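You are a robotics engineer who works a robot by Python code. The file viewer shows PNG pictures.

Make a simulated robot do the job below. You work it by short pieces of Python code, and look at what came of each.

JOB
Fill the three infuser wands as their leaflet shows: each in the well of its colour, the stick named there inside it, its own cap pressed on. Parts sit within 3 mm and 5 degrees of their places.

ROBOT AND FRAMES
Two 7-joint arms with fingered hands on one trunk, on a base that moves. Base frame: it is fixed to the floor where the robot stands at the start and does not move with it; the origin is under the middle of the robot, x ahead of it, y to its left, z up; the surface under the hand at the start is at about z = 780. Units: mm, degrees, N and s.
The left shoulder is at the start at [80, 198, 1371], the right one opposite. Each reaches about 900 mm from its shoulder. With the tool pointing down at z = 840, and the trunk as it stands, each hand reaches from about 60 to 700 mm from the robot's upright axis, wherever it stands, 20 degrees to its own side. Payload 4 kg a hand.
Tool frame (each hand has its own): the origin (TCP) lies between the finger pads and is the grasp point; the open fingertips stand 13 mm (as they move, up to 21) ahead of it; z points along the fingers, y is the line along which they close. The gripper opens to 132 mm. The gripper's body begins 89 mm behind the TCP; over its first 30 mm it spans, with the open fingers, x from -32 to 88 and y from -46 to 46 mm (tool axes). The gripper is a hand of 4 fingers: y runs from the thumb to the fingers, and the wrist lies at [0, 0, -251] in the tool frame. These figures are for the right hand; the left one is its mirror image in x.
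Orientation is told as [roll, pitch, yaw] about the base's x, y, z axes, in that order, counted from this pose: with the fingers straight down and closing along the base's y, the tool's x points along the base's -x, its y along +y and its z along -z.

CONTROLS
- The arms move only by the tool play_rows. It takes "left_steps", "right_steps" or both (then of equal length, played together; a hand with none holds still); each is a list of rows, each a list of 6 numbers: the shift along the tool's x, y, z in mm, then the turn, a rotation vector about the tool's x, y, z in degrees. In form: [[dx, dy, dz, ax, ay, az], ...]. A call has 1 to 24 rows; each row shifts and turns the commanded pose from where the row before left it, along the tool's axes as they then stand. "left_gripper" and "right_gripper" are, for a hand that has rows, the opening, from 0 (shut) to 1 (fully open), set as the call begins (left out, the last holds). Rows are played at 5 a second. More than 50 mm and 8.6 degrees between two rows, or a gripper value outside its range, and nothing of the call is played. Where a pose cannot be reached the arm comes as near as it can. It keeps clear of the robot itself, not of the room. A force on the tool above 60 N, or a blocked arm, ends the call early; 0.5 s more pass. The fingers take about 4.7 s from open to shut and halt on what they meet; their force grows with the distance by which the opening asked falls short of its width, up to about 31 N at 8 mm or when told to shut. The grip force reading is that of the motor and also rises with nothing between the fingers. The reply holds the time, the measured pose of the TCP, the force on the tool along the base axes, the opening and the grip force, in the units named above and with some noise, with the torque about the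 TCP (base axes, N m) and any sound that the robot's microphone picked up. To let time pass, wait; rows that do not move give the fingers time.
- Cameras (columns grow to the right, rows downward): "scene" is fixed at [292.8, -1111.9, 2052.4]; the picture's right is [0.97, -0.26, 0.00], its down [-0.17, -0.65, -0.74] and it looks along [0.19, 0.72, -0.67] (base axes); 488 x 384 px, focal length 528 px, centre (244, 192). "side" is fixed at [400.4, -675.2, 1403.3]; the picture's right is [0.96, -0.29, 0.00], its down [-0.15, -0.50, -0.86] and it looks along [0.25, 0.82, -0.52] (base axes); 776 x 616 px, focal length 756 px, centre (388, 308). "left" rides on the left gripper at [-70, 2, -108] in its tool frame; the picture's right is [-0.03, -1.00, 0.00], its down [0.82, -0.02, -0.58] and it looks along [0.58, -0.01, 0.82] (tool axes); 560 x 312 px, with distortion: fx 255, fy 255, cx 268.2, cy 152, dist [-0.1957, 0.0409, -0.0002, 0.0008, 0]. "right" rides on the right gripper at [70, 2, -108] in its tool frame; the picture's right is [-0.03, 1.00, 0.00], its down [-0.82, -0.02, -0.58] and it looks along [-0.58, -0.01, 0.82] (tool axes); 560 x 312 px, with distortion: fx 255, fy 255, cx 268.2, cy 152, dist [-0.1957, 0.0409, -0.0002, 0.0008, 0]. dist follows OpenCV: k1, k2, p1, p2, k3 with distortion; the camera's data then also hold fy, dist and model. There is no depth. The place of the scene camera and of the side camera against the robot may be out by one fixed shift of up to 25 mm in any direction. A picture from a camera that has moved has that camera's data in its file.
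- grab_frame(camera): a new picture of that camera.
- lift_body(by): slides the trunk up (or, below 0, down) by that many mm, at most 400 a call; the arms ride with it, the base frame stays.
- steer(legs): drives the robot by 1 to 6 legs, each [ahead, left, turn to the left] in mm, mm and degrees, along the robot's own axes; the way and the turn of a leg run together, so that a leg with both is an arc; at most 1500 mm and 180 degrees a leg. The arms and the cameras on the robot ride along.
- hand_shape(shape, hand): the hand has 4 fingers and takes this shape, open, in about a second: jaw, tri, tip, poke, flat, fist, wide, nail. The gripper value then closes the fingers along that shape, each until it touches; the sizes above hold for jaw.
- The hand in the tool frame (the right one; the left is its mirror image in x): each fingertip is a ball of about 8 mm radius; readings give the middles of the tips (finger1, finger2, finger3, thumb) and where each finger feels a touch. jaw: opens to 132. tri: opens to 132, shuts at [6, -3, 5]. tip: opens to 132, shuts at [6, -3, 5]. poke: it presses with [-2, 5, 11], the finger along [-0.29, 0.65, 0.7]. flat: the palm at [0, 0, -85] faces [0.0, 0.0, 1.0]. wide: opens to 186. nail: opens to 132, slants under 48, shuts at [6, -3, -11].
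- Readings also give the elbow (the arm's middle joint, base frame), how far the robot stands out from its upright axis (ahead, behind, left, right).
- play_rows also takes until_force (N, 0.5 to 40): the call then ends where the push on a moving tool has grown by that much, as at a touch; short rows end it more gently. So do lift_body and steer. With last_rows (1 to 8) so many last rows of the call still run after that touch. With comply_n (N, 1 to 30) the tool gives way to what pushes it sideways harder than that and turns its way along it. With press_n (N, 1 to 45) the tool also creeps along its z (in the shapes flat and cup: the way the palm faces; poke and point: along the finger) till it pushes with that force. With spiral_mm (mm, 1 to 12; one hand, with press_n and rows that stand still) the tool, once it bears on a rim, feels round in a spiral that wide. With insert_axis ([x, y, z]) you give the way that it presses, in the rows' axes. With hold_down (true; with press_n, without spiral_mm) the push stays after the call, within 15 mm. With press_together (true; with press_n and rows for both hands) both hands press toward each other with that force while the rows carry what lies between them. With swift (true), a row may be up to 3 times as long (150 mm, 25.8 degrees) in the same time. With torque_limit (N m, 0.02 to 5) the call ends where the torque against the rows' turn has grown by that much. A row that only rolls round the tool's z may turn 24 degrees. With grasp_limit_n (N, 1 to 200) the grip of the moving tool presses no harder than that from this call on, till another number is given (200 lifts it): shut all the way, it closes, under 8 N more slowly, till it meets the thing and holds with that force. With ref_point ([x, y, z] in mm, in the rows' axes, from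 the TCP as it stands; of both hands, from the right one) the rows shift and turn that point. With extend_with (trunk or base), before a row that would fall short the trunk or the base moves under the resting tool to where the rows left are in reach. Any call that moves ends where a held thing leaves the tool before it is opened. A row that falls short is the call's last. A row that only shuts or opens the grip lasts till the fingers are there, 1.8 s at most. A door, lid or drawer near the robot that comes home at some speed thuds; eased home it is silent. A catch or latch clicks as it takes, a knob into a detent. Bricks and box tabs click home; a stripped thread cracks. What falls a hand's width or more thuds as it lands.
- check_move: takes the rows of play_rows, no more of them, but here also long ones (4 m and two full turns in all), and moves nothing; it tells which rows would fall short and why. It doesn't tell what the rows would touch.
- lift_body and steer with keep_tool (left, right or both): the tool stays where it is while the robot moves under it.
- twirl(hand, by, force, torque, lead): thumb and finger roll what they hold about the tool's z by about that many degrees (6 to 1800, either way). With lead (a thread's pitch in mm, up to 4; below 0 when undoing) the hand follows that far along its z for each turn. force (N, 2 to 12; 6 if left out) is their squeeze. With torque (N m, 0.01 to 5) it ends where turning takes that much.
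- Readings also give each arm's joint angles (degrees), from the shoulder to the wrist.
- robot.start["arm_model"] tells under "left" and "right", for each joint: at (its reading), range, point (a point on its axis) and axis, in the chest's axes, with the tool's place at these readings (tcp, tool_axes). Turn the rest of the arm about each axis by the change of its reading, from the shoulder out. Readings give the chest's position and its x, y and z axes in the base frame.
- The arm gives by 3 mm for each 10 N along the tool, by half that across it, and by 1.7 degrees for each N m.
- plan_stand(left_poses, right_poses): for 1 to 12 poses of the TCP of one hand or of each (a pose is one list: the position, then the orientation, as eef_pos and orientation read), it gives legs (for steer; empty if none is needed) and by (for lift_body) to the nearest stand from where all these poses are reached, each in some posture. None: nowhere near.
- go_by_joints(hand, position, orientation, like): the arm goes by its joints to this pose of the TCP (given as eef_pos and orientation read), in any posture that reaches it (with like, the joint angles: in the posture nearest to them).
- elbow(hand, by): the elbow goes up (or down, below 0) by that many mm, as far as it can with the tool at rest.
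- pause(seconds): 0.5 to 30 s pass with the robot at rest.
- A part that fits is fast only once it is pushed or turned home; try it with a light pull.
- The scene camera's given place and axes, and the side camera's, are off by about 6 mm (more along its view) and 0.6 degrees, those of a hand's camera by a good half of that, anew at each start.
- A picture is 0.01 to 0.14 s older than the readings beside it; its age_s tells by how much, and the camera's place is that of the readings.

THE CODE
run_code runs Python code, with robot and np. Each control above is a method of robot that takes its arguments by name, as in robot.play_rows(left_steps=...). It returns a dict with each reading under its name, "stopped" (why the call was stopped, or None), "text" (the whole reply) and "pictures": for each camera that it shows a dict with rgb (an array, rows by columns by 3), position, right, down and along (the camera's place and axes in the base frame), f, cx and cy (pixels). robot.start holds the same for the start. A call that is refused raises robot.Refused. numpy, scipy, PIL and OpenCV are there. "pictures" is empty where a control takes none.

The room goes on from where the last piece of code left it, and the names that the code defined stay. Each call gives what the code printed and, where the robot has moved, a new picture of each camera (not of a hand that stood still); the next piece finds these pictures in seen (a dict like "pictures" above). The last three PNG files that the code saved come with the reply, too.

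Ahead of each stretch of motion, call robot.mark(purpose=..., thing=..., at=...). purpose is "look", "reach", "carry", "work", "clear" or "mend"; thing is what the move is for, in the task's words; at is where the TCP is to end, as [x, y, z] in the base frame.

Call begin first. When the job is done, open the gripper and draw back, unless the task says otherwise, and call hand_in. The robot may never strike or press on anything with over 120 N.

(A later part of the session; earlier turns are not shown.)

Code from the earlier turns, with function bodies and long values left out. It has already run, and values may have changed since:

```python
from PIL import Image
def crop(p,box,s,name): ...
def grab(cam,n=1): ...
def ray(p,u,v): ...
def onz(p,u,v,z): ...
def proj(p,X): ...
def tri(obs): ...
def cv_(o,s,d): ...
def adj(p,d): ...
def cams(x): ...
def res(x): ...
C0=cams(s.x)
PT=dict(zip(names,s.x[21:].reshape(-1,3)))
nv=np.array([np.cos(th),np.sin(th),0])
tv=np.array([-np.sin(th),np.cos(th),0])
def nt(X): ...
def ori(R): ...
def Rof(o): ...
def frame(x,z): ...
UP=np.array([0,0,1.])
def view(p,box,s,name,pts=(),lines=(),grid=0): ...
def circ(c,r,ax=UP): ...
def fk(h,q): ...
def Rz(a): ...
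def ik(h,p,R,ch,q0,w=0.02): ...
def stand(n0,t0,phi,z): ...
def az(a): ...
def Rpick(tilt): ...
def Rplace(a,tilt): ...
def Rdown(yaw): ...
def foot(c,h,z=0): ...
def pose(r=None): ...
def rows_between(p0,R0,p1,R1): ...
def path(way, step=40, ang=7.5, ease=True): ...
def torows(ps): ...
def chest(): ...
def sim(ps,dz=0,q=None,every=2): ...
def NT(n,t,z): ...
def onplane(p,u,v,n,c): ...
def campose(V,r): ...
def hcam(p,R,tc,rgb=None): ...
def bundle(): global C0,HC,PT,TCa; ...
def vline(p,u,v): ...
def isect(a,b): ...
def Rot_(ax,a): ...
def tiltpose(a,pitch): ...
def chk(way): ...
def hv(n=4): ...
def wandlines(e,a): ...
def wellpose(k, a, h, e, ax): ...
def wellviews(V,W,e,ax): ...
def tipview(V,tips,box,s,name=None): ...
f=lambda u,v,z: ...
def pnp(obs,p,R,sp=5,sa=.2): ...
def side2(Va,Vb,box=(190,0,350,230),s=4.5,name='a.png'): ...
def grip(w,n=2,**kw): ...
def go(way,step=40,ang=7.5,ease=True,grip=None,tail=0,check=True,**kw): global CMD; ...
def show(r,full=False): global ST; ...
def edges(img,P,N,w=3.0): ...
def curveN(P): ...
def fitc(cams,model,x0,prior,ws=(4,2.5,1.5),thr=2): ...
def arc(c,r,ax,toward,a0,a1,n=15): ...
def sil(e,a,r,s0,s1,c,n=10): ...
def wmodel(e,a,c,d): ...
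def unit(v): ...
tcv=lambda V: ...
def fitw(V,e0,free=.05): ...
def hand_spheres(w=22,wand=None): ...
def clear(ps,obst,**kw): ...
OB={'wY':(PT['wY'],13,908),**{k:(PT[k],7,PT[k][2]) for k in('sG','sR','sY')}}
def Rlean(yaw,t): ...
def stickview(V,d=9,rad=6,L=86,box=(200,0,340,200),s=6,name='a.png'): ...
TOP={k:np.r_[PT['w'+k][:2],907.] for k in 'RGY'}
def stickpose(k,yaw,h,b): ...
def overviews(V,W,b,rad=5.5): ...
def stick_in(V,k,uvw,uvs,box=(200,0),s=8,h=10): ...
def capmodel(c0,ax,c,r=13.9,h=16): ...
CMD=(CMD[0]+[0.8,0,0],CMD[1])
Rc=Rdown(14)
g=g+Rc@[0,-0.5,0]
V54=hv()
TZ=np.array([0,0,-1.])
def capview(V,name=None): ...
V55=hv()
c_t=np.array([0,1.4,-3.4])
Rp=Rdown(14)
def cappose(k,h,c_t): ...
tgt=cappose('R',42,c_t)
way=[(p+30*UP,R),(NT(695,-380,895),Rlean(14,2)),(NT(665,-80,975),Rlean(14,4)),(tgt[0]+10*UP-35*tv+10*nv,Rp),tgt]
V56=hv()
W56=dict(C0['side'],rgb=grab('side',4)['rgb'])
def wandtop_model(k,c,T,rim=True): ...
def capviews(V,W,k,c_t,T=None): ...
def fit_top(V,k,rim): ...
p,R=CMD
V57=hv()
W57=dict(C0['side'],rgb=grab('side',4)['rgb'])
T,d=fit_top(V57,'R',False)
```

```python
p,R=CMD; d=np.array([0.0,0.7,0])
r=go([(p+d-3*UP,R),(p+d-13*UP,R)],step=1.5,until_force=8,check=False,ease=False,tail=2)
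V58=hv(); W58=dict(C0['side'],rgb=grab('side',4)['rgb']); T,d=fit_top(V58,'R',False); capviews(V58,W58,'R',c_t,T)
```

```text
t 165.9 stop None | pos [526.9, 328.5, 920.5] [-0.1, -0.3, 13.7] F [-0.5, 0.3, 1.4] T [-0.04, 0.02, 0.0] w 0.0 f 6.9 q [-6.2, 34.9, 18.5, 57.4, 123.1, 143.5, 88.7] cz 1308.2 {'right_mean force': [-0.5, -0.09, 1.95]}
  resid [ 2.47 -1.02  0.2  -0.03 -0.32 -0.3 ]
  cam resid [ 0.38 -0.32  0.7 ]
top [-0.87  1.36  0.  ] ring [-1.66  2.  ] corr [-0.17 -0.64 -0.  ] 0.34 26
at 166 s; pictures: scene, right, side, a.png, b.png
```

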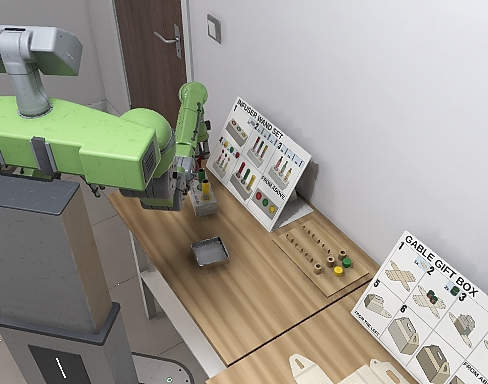

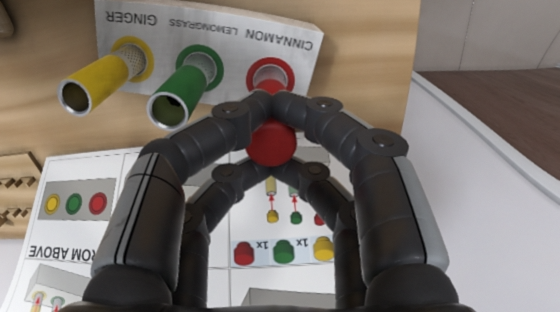

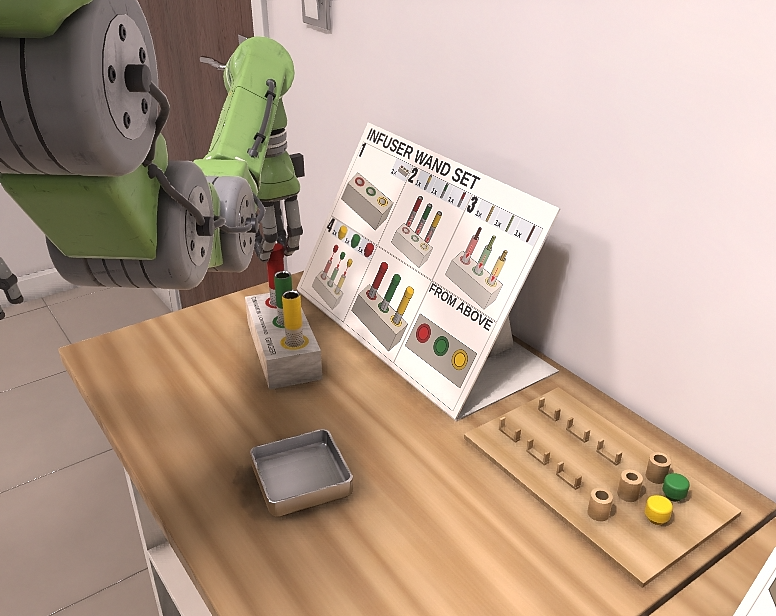

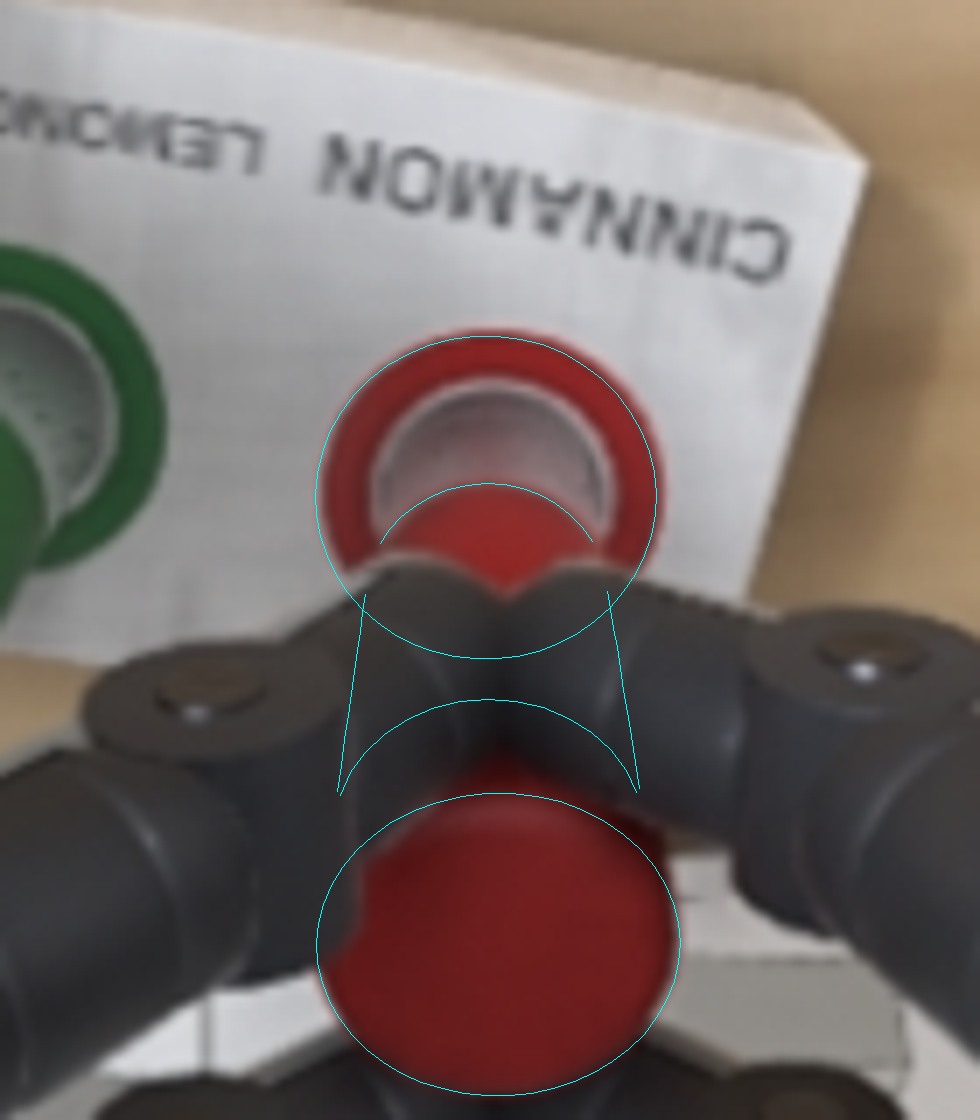

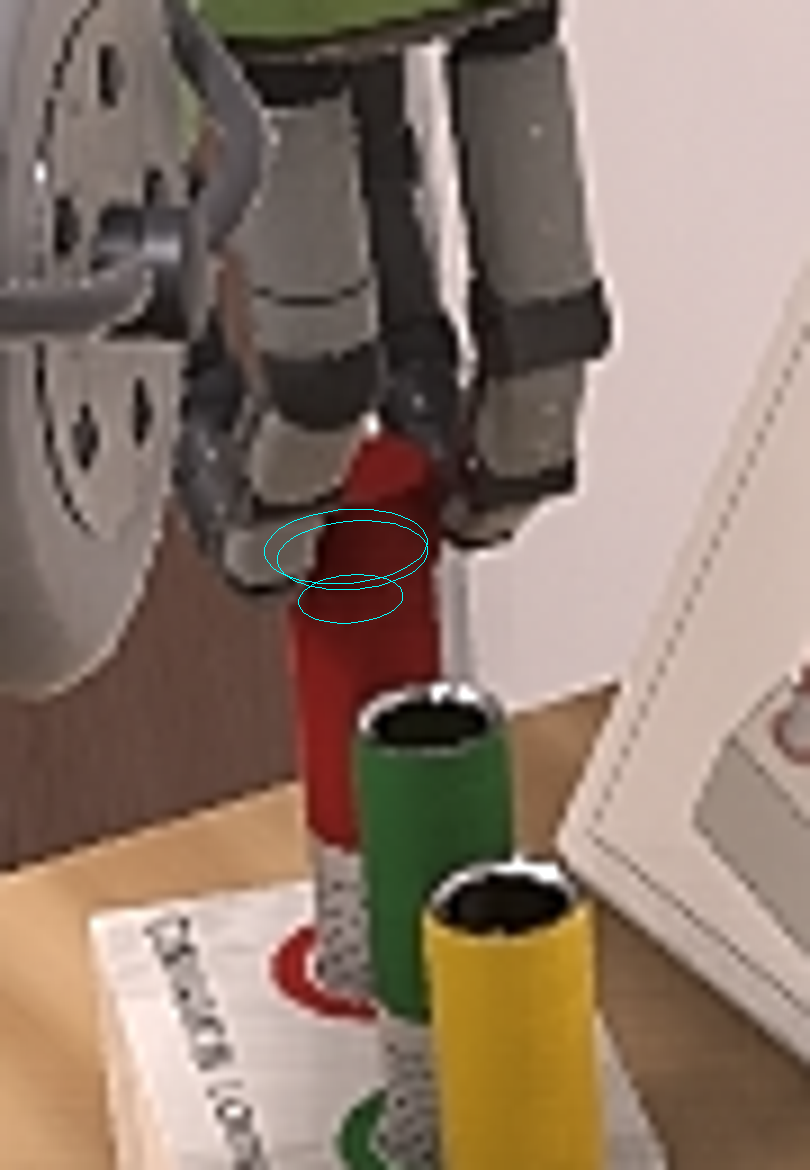

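```python
p,R=CMD
robot.mark(purpose='work',thing='red cap',at=list(map(float,p-3*UP)))
r=go([(p-3*UP,R)],step=1,check=False,ease=False,tail=3)
V59=hv(); W59=dict(C0['side'],rgb=grab('side',4)['rgb']); capviews(V59,W59,'R',c_t,T); print(r['right_fingertips'])
```

```text
t 167.2 stop None | pos [525.8, 329.3, 919.9] [-0.1, -0.3, 13.7] F [0.3, 0.0, 4.3] T [-0.01, -0.04, -0.01] w 0.0 f 7.2 q [-6.2, 34.9, 18.2, 57.5, 123.4, 143.2, 89.1] cz 1308.2 {'right_mean force': [-0.13, -0.15, 3.86], 'heard': 'snap'}
  resid [ 1.37 -0.22  2.6  -0.03 -0.32 -0.3 ]
  cam resid [ 0.98 -0.22  1.3 ]
[[18.0, 7.7, 5.4], [-17.8, 6.9, 5.9], [-18.9, -4.5, 5.1], [19.1, -3.8, 5.9]]
at 167 s; pictures: scene, side, a.png, b.png
```

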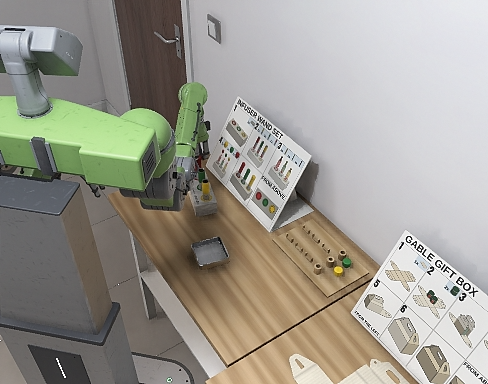

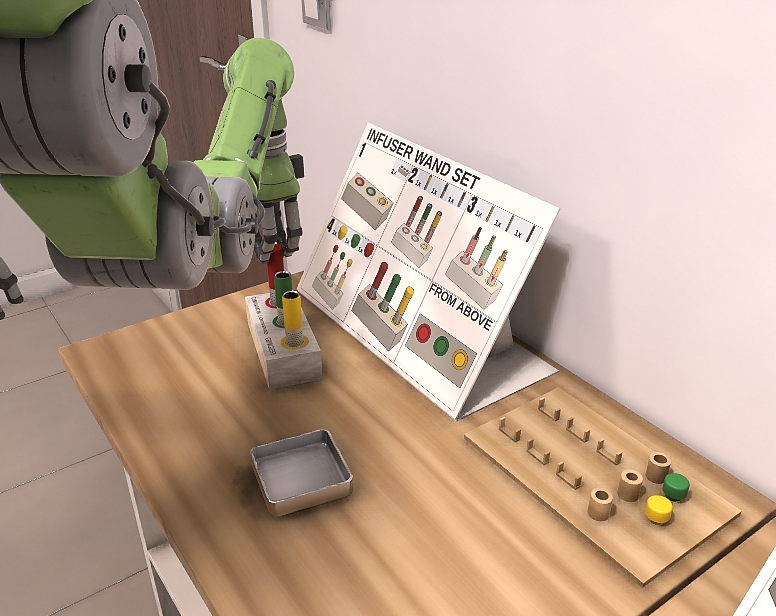

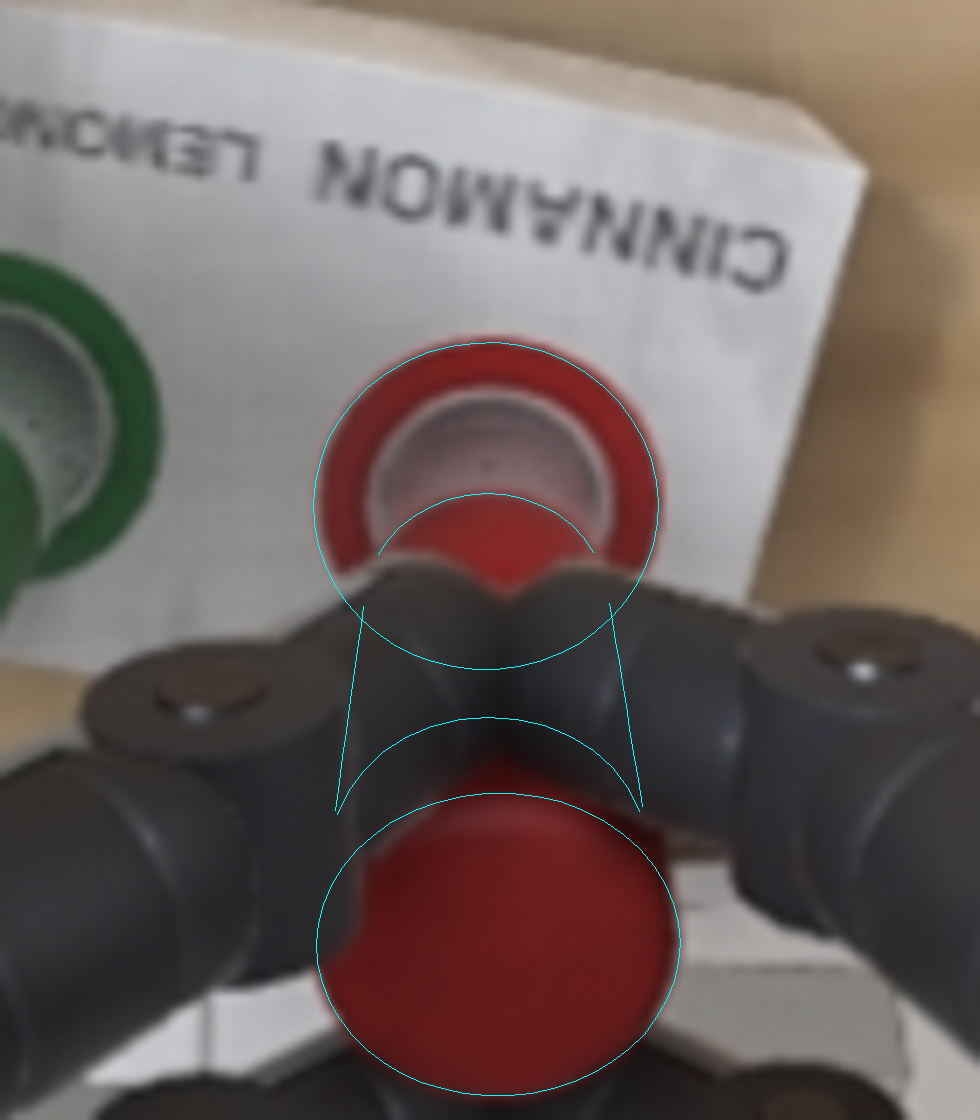

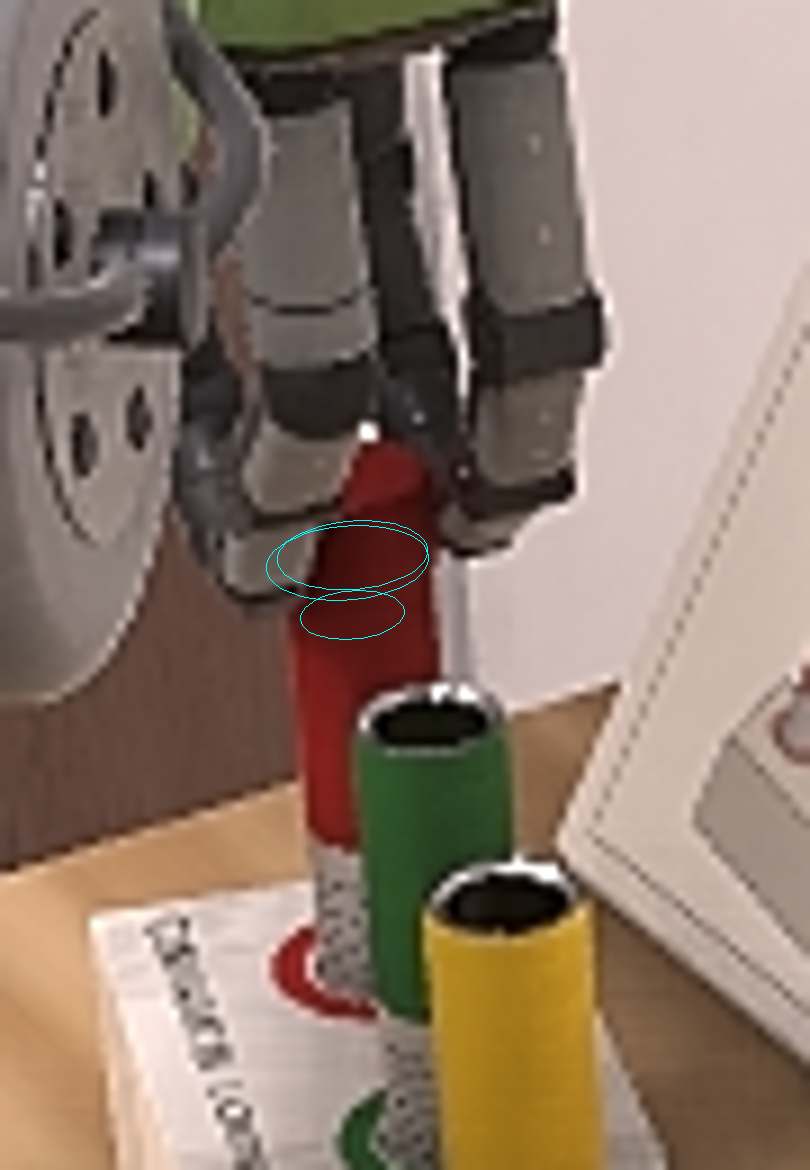

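```python
p,R=CMD; ph=p.copy()
r=go([(p+7*UP,R)],step=2.5,check=False,tail=2)
V60=hv(); W60=dict(C0['side'],rgb=grab('side',4)['rgb'])
side2(W59,W60,(250,225,310,325),11,'a.png'); side2(V59,V60,(220,40,320,180),7,'b.png')
```

```text
t 168.5 stop None | pos [525.7, 328.1, 923.4] [-0.2, -0.3, 13.7] F [1.0, -0.3, -1.4] T [0.02, 0.02, 0.01] w 0.0 f 7.2 q [-6.2, 34.6, 19.4, 57.4, 122.1, 144.8, 87.8] cz 1308.2 {'right_mean force': [-0.19, -0.31, -0.43]}
  resid [ 1.27 -1.42 -0.9  -0.12 -0.34 -0.3 ]
  cam resid [-0.02 -0.92 -0.3 ]
at 169 s; pictures: scene, right, side, a.png, b.png
```

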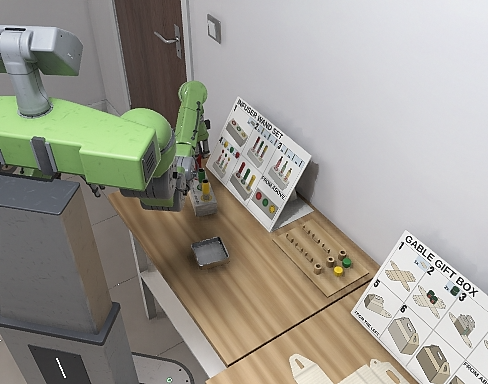

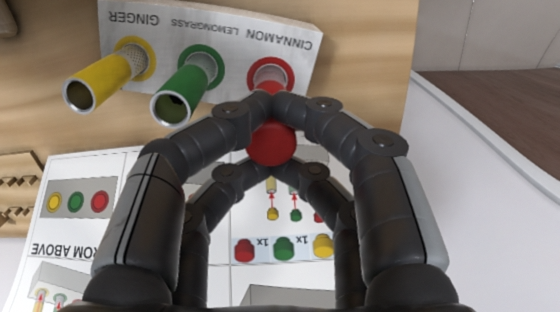

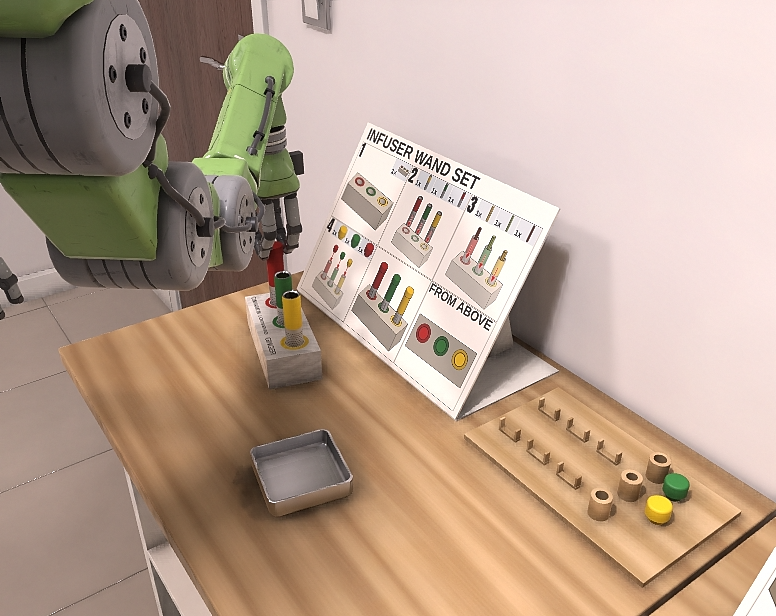

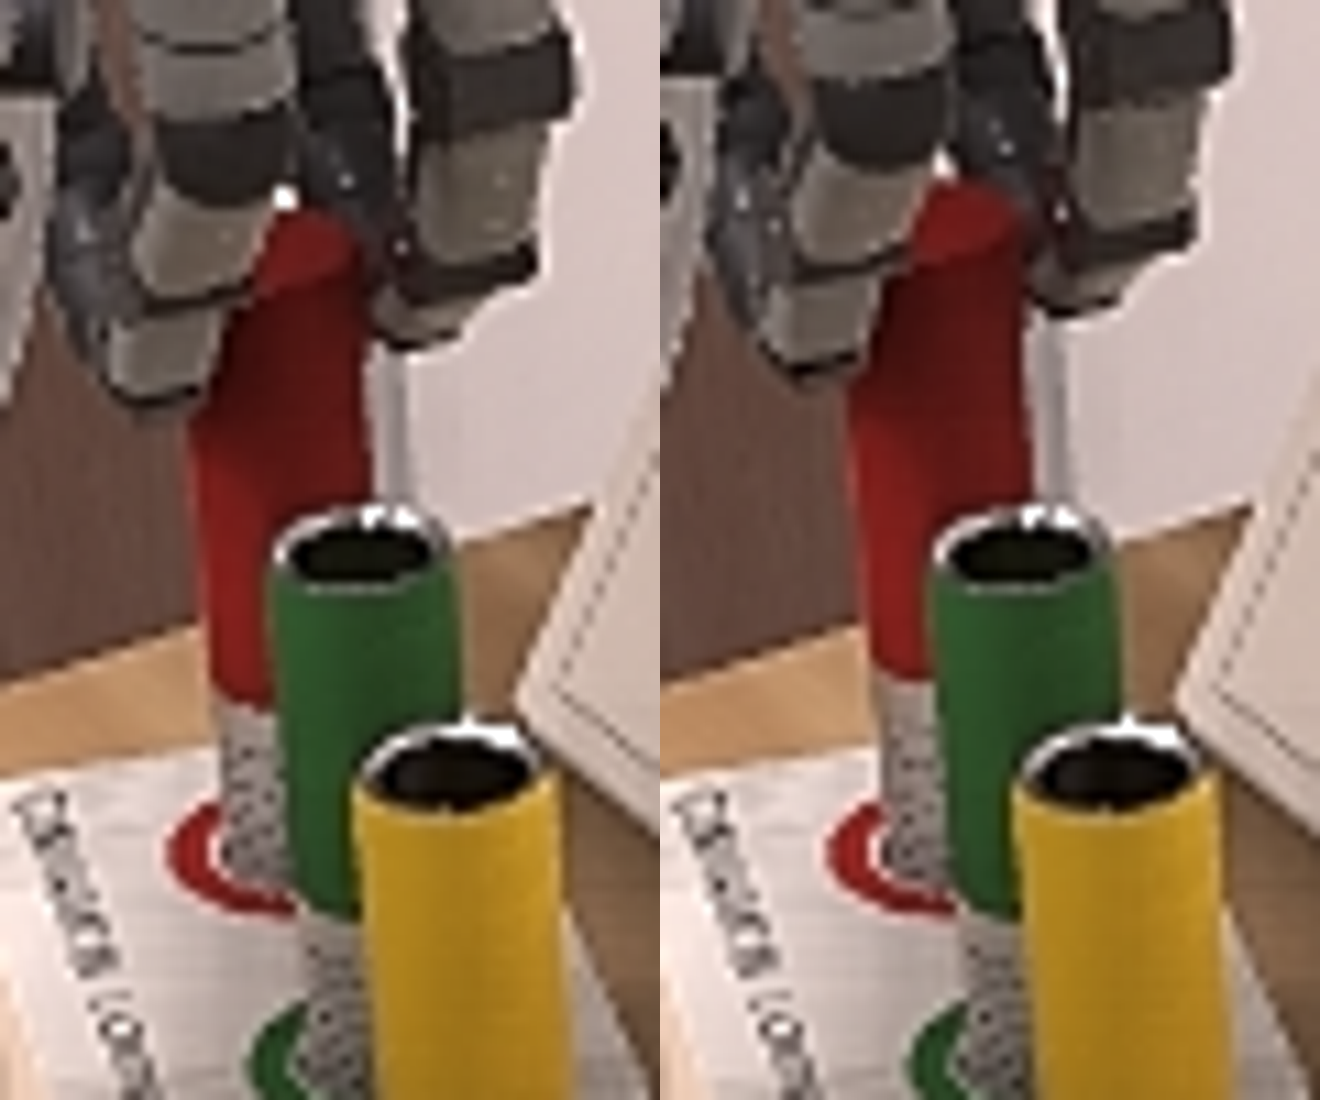

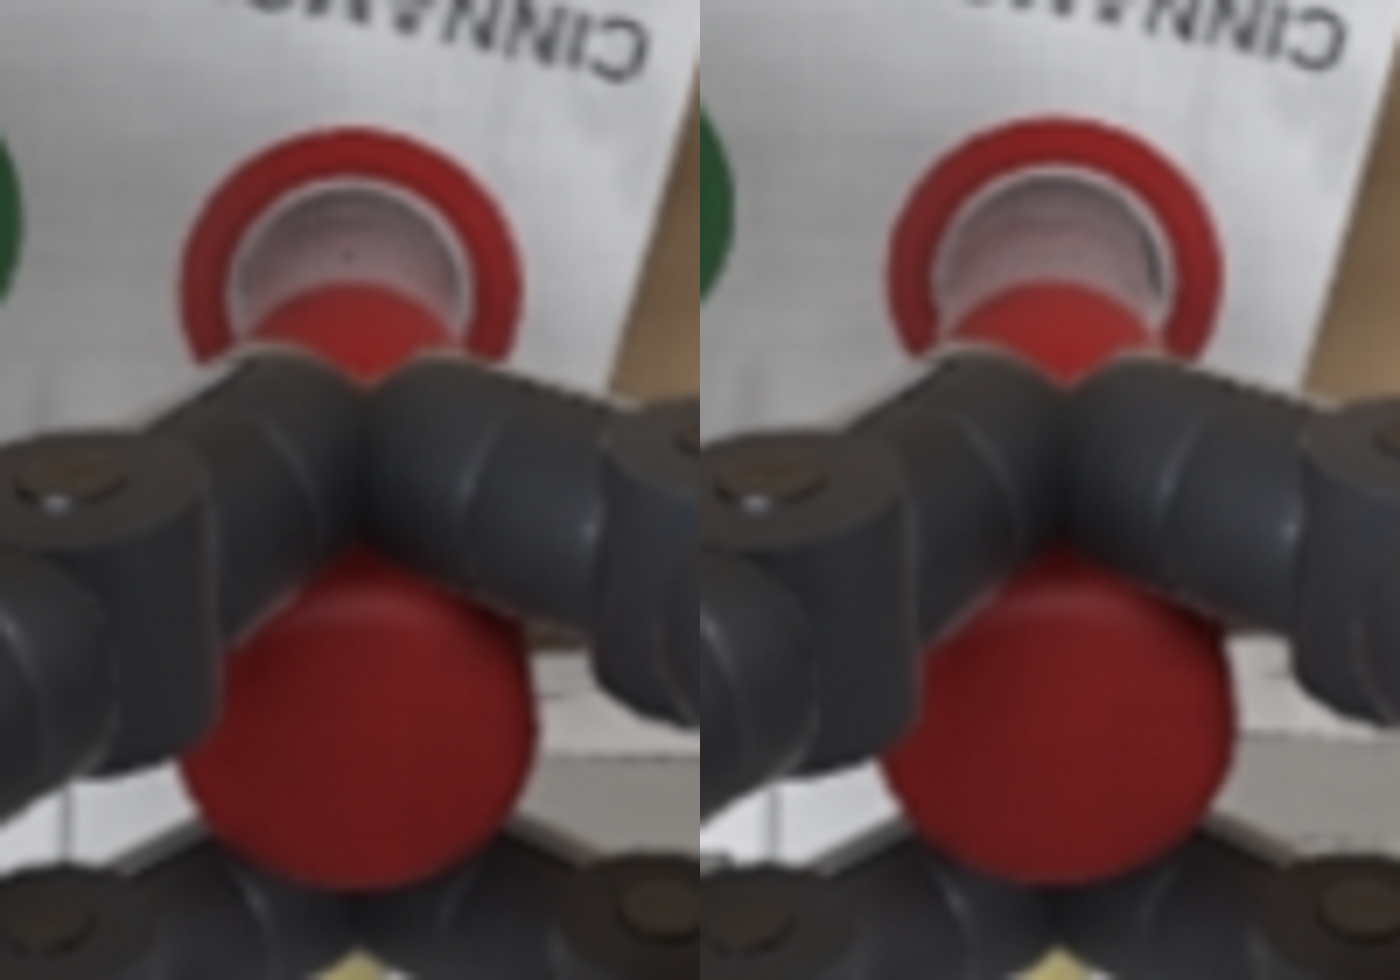

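```python
p,R=CMD
r=go([(ph+0.5*UP,R)],step=2.5,check=False)
robot.mark(purpose='clear',thing='red cap',at=list(map(float,ph+35*UP)))
r=grip(18,1)
V61=hv()
OB['wR']=(PT['wR'],13.3,923)
p,R=CMD; Rc=Rdown(15); g=PT['cY']-2*UP
way=[(p+24*UP,R),(p+42*UP-25*tv+6*nv,R),(NT(680,-120,945),Rlean(14,3)),(g+75*UP+45*tv-8*nv,Rc),(g+32*UP,Rc)]
clear(path([CMD]+way,30),OB,w=18)
robot.mark(purpose='reach',thing='yellow cap',at=list(map(float,g)))
r=go(way[:1],step=12,check=False)
V62=hv(); W62=dict(C0['side'],rgb=grab('side',4)['rgb']); crop(W62,(240,215,320,355),8,'b.png')
r=go(way[1:],step=36)
V63=hv()
def capfit(V,k):
    y,er,n=fitc([V],lambda x,c:[q[3:-3] for q in capmodel(np.r_[x[:2],812],UP,c,13.25)],PT[k][:2],[3,3],ws=(3,2,1.5)); print('cap off',y-PT[k][:2],er,n)
    view(V,(180,20,360,220),5,'a.png',lines=capmodel(np.r_[y,812],UP,V,13.25)); return np.r_[y,812]
cpos=capfit(V63,'cY')
```

```text
t 169.8 stop None | pos [525.4, 327.8, 918.2] [-0.1, -0.4, 13.7] F [-0.5, 0.0, 2.7] T [0.0, -0.02, -0.01] w 0.0 f 7.2 q [-6.3, 34.7, 18.3, 57.7, 123.3, 143.3, 89.0] cz 1307.8 {}
  resid [ 0.97 -1.72  0.4  -0.   -0.41 -0.3 ]
t 171.1 stop None | pos [525.5, 329.1, 917.4] [-0.2, -0.3, 13.7] F [-0.5, -0.6, 0.0] T [-0.01, 0.0, -0.02] w 18.2 f 0.1 q [-6.3, 34.8, 18.1, 57.7, 123.4, 143.1, 89.2] cz 1307.7 {'right_mean force': [0.02, -0.08, 1.26]}
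  tips [[16.9, 16.9, 4.6], [-18.3, 17.2, 4.8], [-18.0, -16.7, 4.9], [17.6, -17.2, 5.2]]
  cam resid [ 1.48 -0.02 -0.9 ]
{'wY': 42.6, 'wR': 0.8, 'wG': 20.1, 'leaf': 28.2, 'wall': 76.8}
t 172.3 stop None | pos [525.7, 329.0, 941.0] [-0.1, -0.4, 13.7] F [-0.5, -0.3, -0.2] T [0.01, 0.01, -0.01] w 18.3 f 0.1 q [-6.3, 34.5, 22.3, 56.4, 118.8, 148.8, 84.6] cz 1307.7 {}
  resid [ 1.27 -0.52 -0.8  -0.   -0.41 -0.3 ]
  cam resid [ 1.38  0.48 -1.6 ]
t 177.2 stop None | pos [852.7, -187.4, 842.2] [-0.2, 0.1, 14.8] F [-0.4, 0.1, 0.5] T [0.0, 0.02, 0.01] w 17.9 f 0.1 q [63.0, 22.2, 27.4, 51.7, 135.1, 126.3, 30.5] cz 1307.4 {}
  resid [ 0.87 -0.65  0.2  -0.22  0.05 -0.2 ]
  cam resid [ 0.2   0.33 -0.  ]
cap off [0.15 0.92] 0.301225845449975 30
at 177 s; pictures: scene, right, side, b.png, a.png
```

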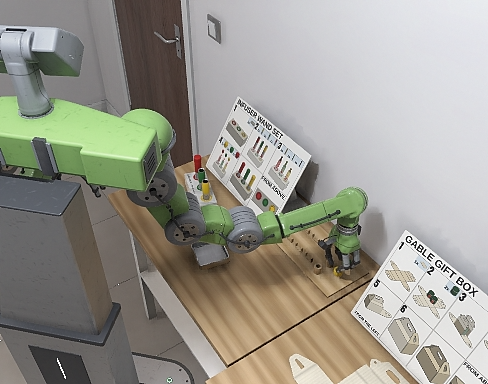

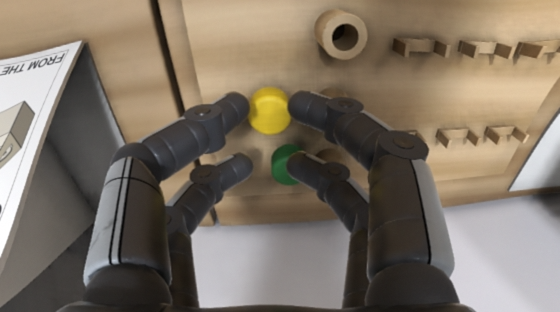

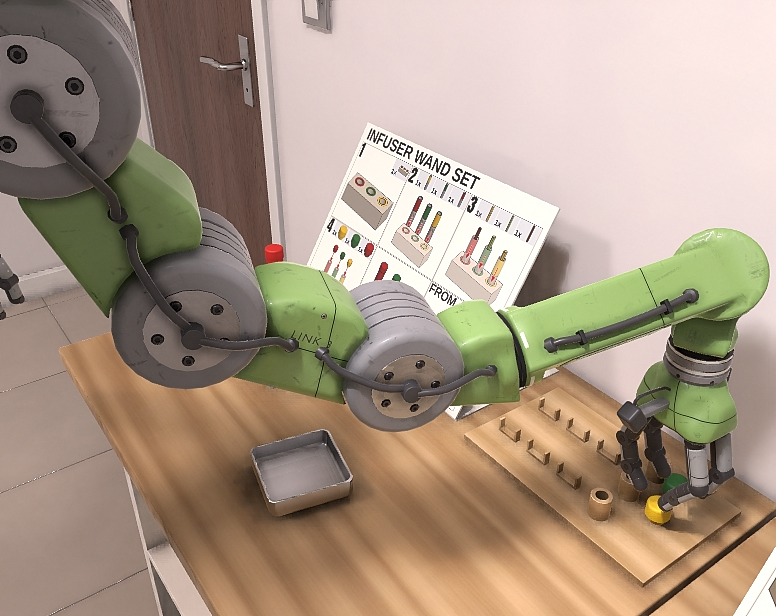

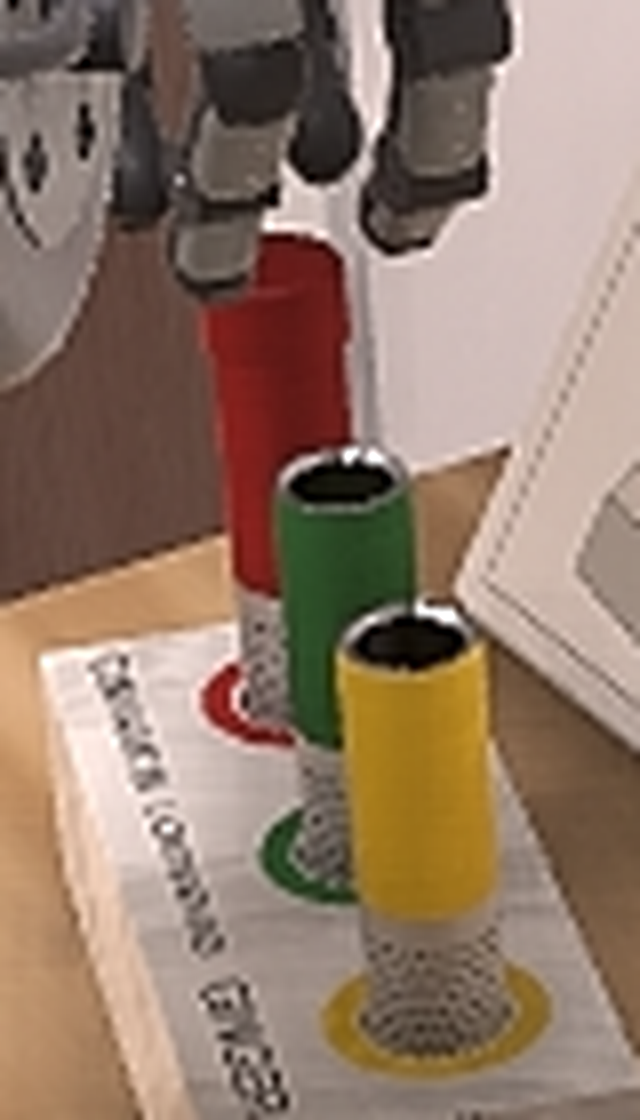

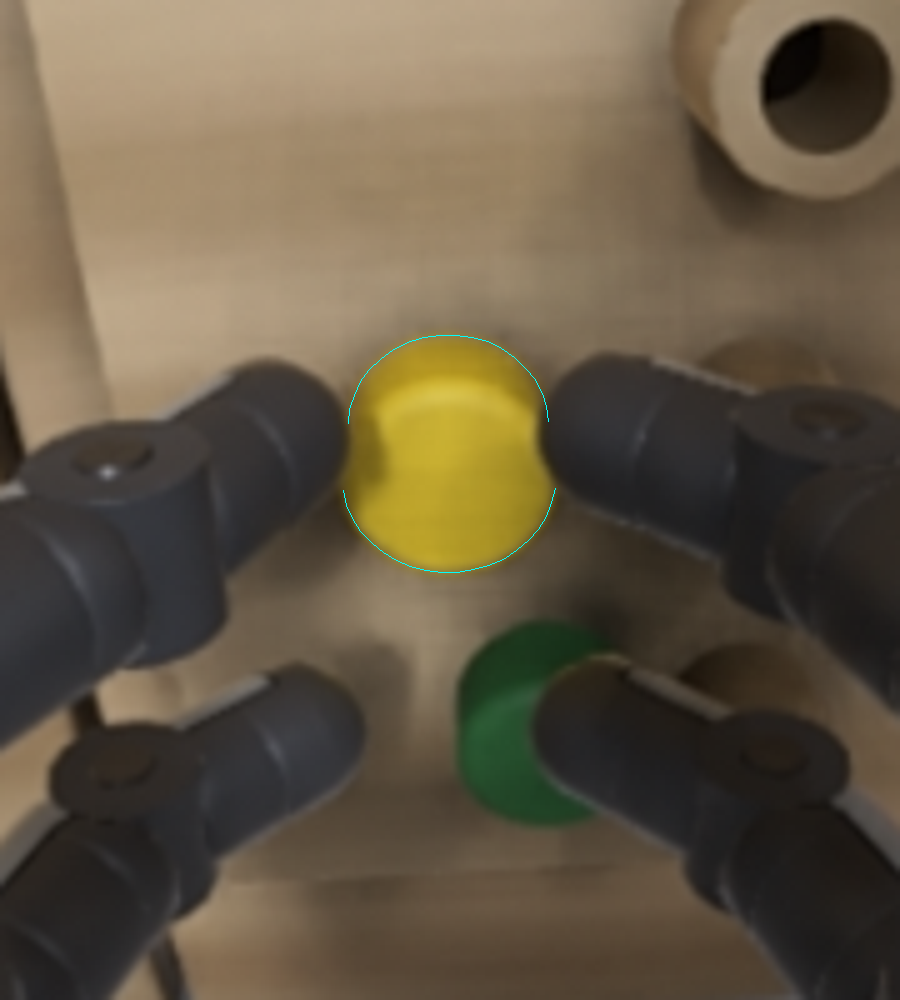

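```python
g=cpos-2*UP-Rc@[0,0.5,0]
r=go([(g+20*UP,Rc),(g,Rc)],step=8,until_force=4,check=False)
V64=hv()
assert not r['stopped']
r=grip(0,2,grasp_limit_n=7)
V65=hv()
def capinhand(V):
    m=lambda x,c:[arc(np.array([x[0],x[1],x[2]+1.2]),13.05,TZ,[1,0,0],100,260,30)]
    x,er,n=fitc([tcv(V)],m,[0,0.7,-3.2],[.3,3,3],ws=(3,2,1.5)); print('cap in hand',x,er,n); return x
capinhand(V55); c_t=capinhand(V65)
Image.fromarray(np.hstack([capview(V64),capview(V65)])).save('a.png')
```

```text
t 179.0 stop None | pos [852.6, -186.3, 810.2] [-0.1, 0.1, 14.8] F [0.0, -0.2, -0.2] T [-0.02, 0.04, 0.02] w 17.9 f 0.1 q [62.9, 24.1, 22.2, 50.2, 139.5, 118.9, 35.0] cz 1307.4 {}
  resid [ 0.5   0.01  0.2  -0.12  0.07 -0.2 ]
  cam resid [ 0.83 -0.01  0.9 ]
t 180.3 stop None | pos [852.9, -186.4, 810.6] [-0.1, 0.1, 14.8] F [0.0, -1.0, -0.3] T [-0.03, 0.0, 0.05] w 0.0 f 6.7 q [62.9, 24.1, 22.3, 50.2, 139.5, 119.0, 35.0] cz 1307.4 {'right_mean force': [0.16, -0.04, 0.4]}
  tips [[17.8, 7.7, 5.4], [-18.9, 6.0, 5.2], [-17.3, -5.3, 5.2], [18.4, -4.9, 4.8]]
  cam resid [ 0.93 -0.01  1.2 ]
cap in hand [-0.07  1.24 -2.56] 0.10734761128546817 33
cap in hand [-0.09  0.82 -2.19] 0.09923404496923269 33
at 180 s; pictures: scene, right, side, a.png
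```

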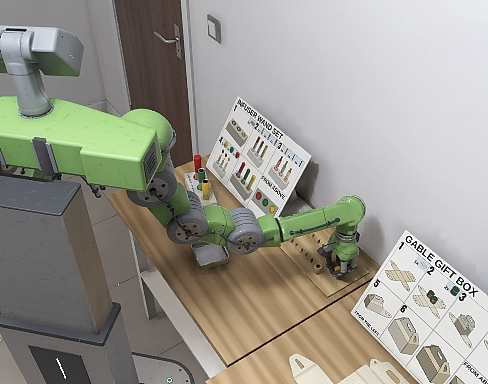

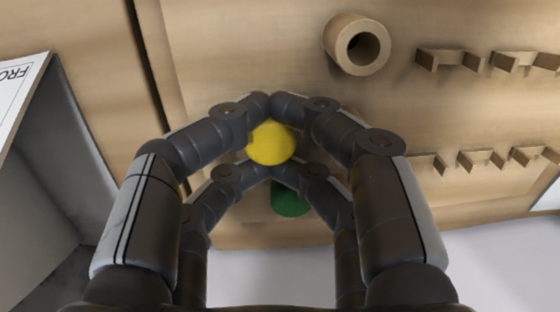

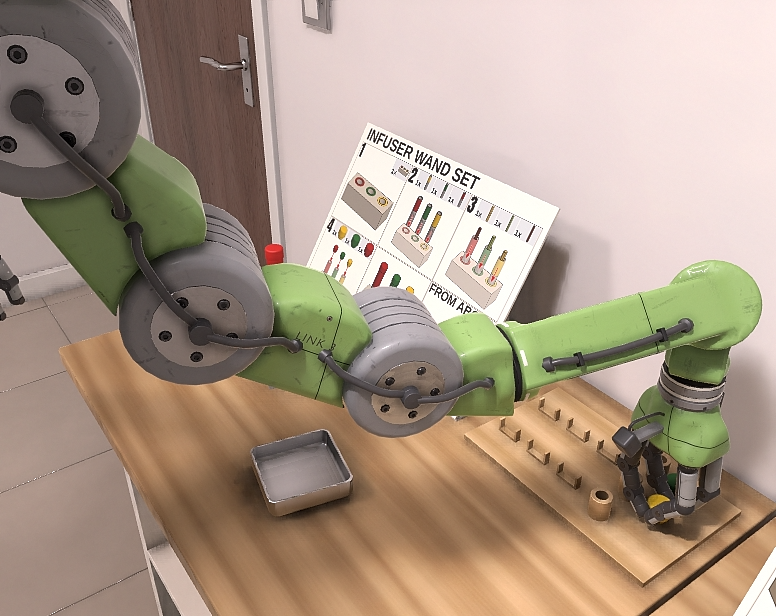

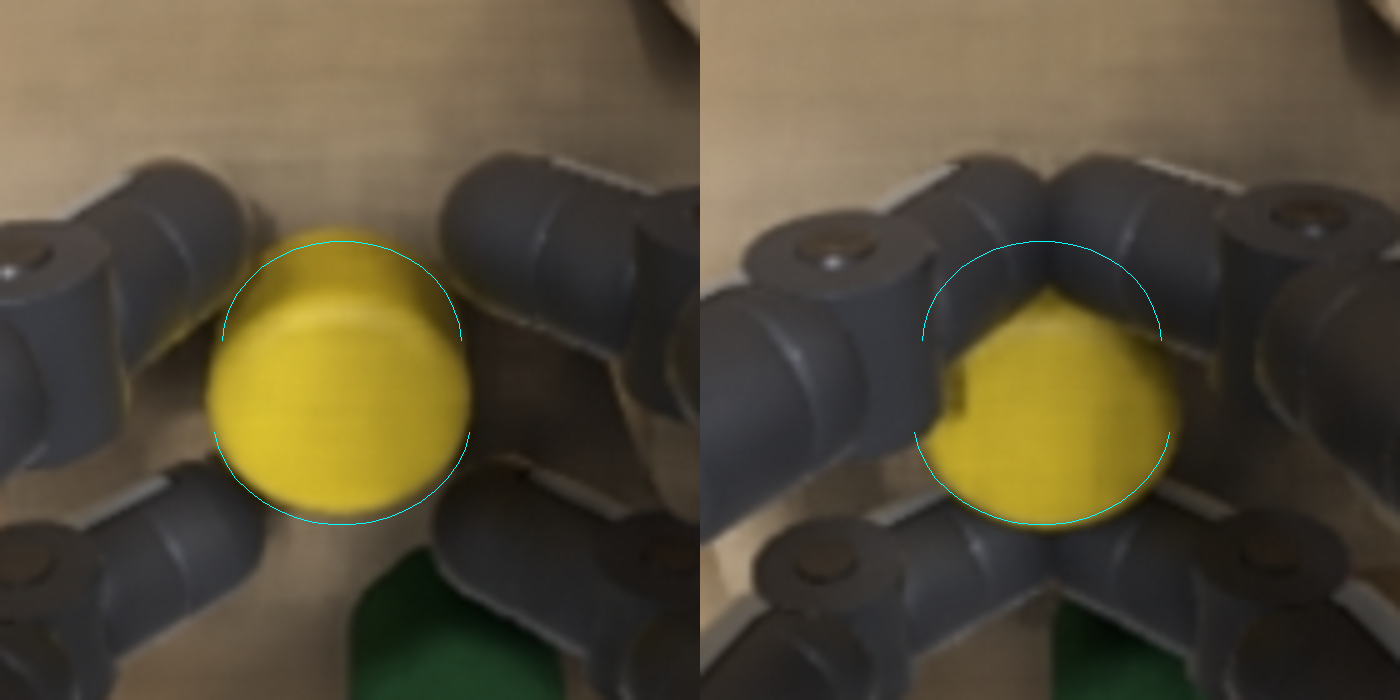

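```python
c_t=np.array([0,0.9,-3.0]); tgt=cappose('Y',30,c_t); tgt=(tgt[0]+[0,0.6,0],tgt[1]); p,R=CMD
robot.mark(purpose='carry',thing='yellow cap',at=list(map(float,tgt[0]-42*UP)))
way=[(p+30*UP,R),(NT(735,-385,890),Rlean(14,2)),(NT(660,-140,962),Rlean(14,4)),(tgt[0]+10*UP-35*tv+14*nv,Rp),tgt]
assert clear(path([CMD]+way),OB,w=5)>5
r=go(way,step=34)
V66=hv(); W66=dict(C0['side'],rgb=grab('side',4)['rgb']); capinhand(V66)
T,d=fit_top(V66,'Y',False); capviews(V66,W66,'Y',c_t,T)
```

```text
{'wY': 37.2, 'wR': 81.3, 'wG': 47.1, 'leaf': 48.6, 'wall': 76.4}
t 184.9 stop None | pos [528.8, 212.0, 959.2] [0.0, 0.1, 13.8] F [-0.6, 0.0, 0.4] T [0.02, 0.01, -0.01] w 0.0 f 7.5 q [-0.6, -2.7, 67.1, 53.9, 105.4, 164.4, 65.2] cz 1308.0 {}
  resid [ 2.21 -1.19 -0.5  -0.02  0.1  -0.2 ]
  cam resid [ 1.82  0.41 -1.  ]
cap in hand [-0.06  0.61 -2.14] 0.10157851065918877 33
top [1.09 0.72 0.  ] ring [0.9  1.45] corr [ 2.29 -0.28 -0.  ] 0.11 33
at 185 s; pictures: scene, right, side, a.png, b.png
```

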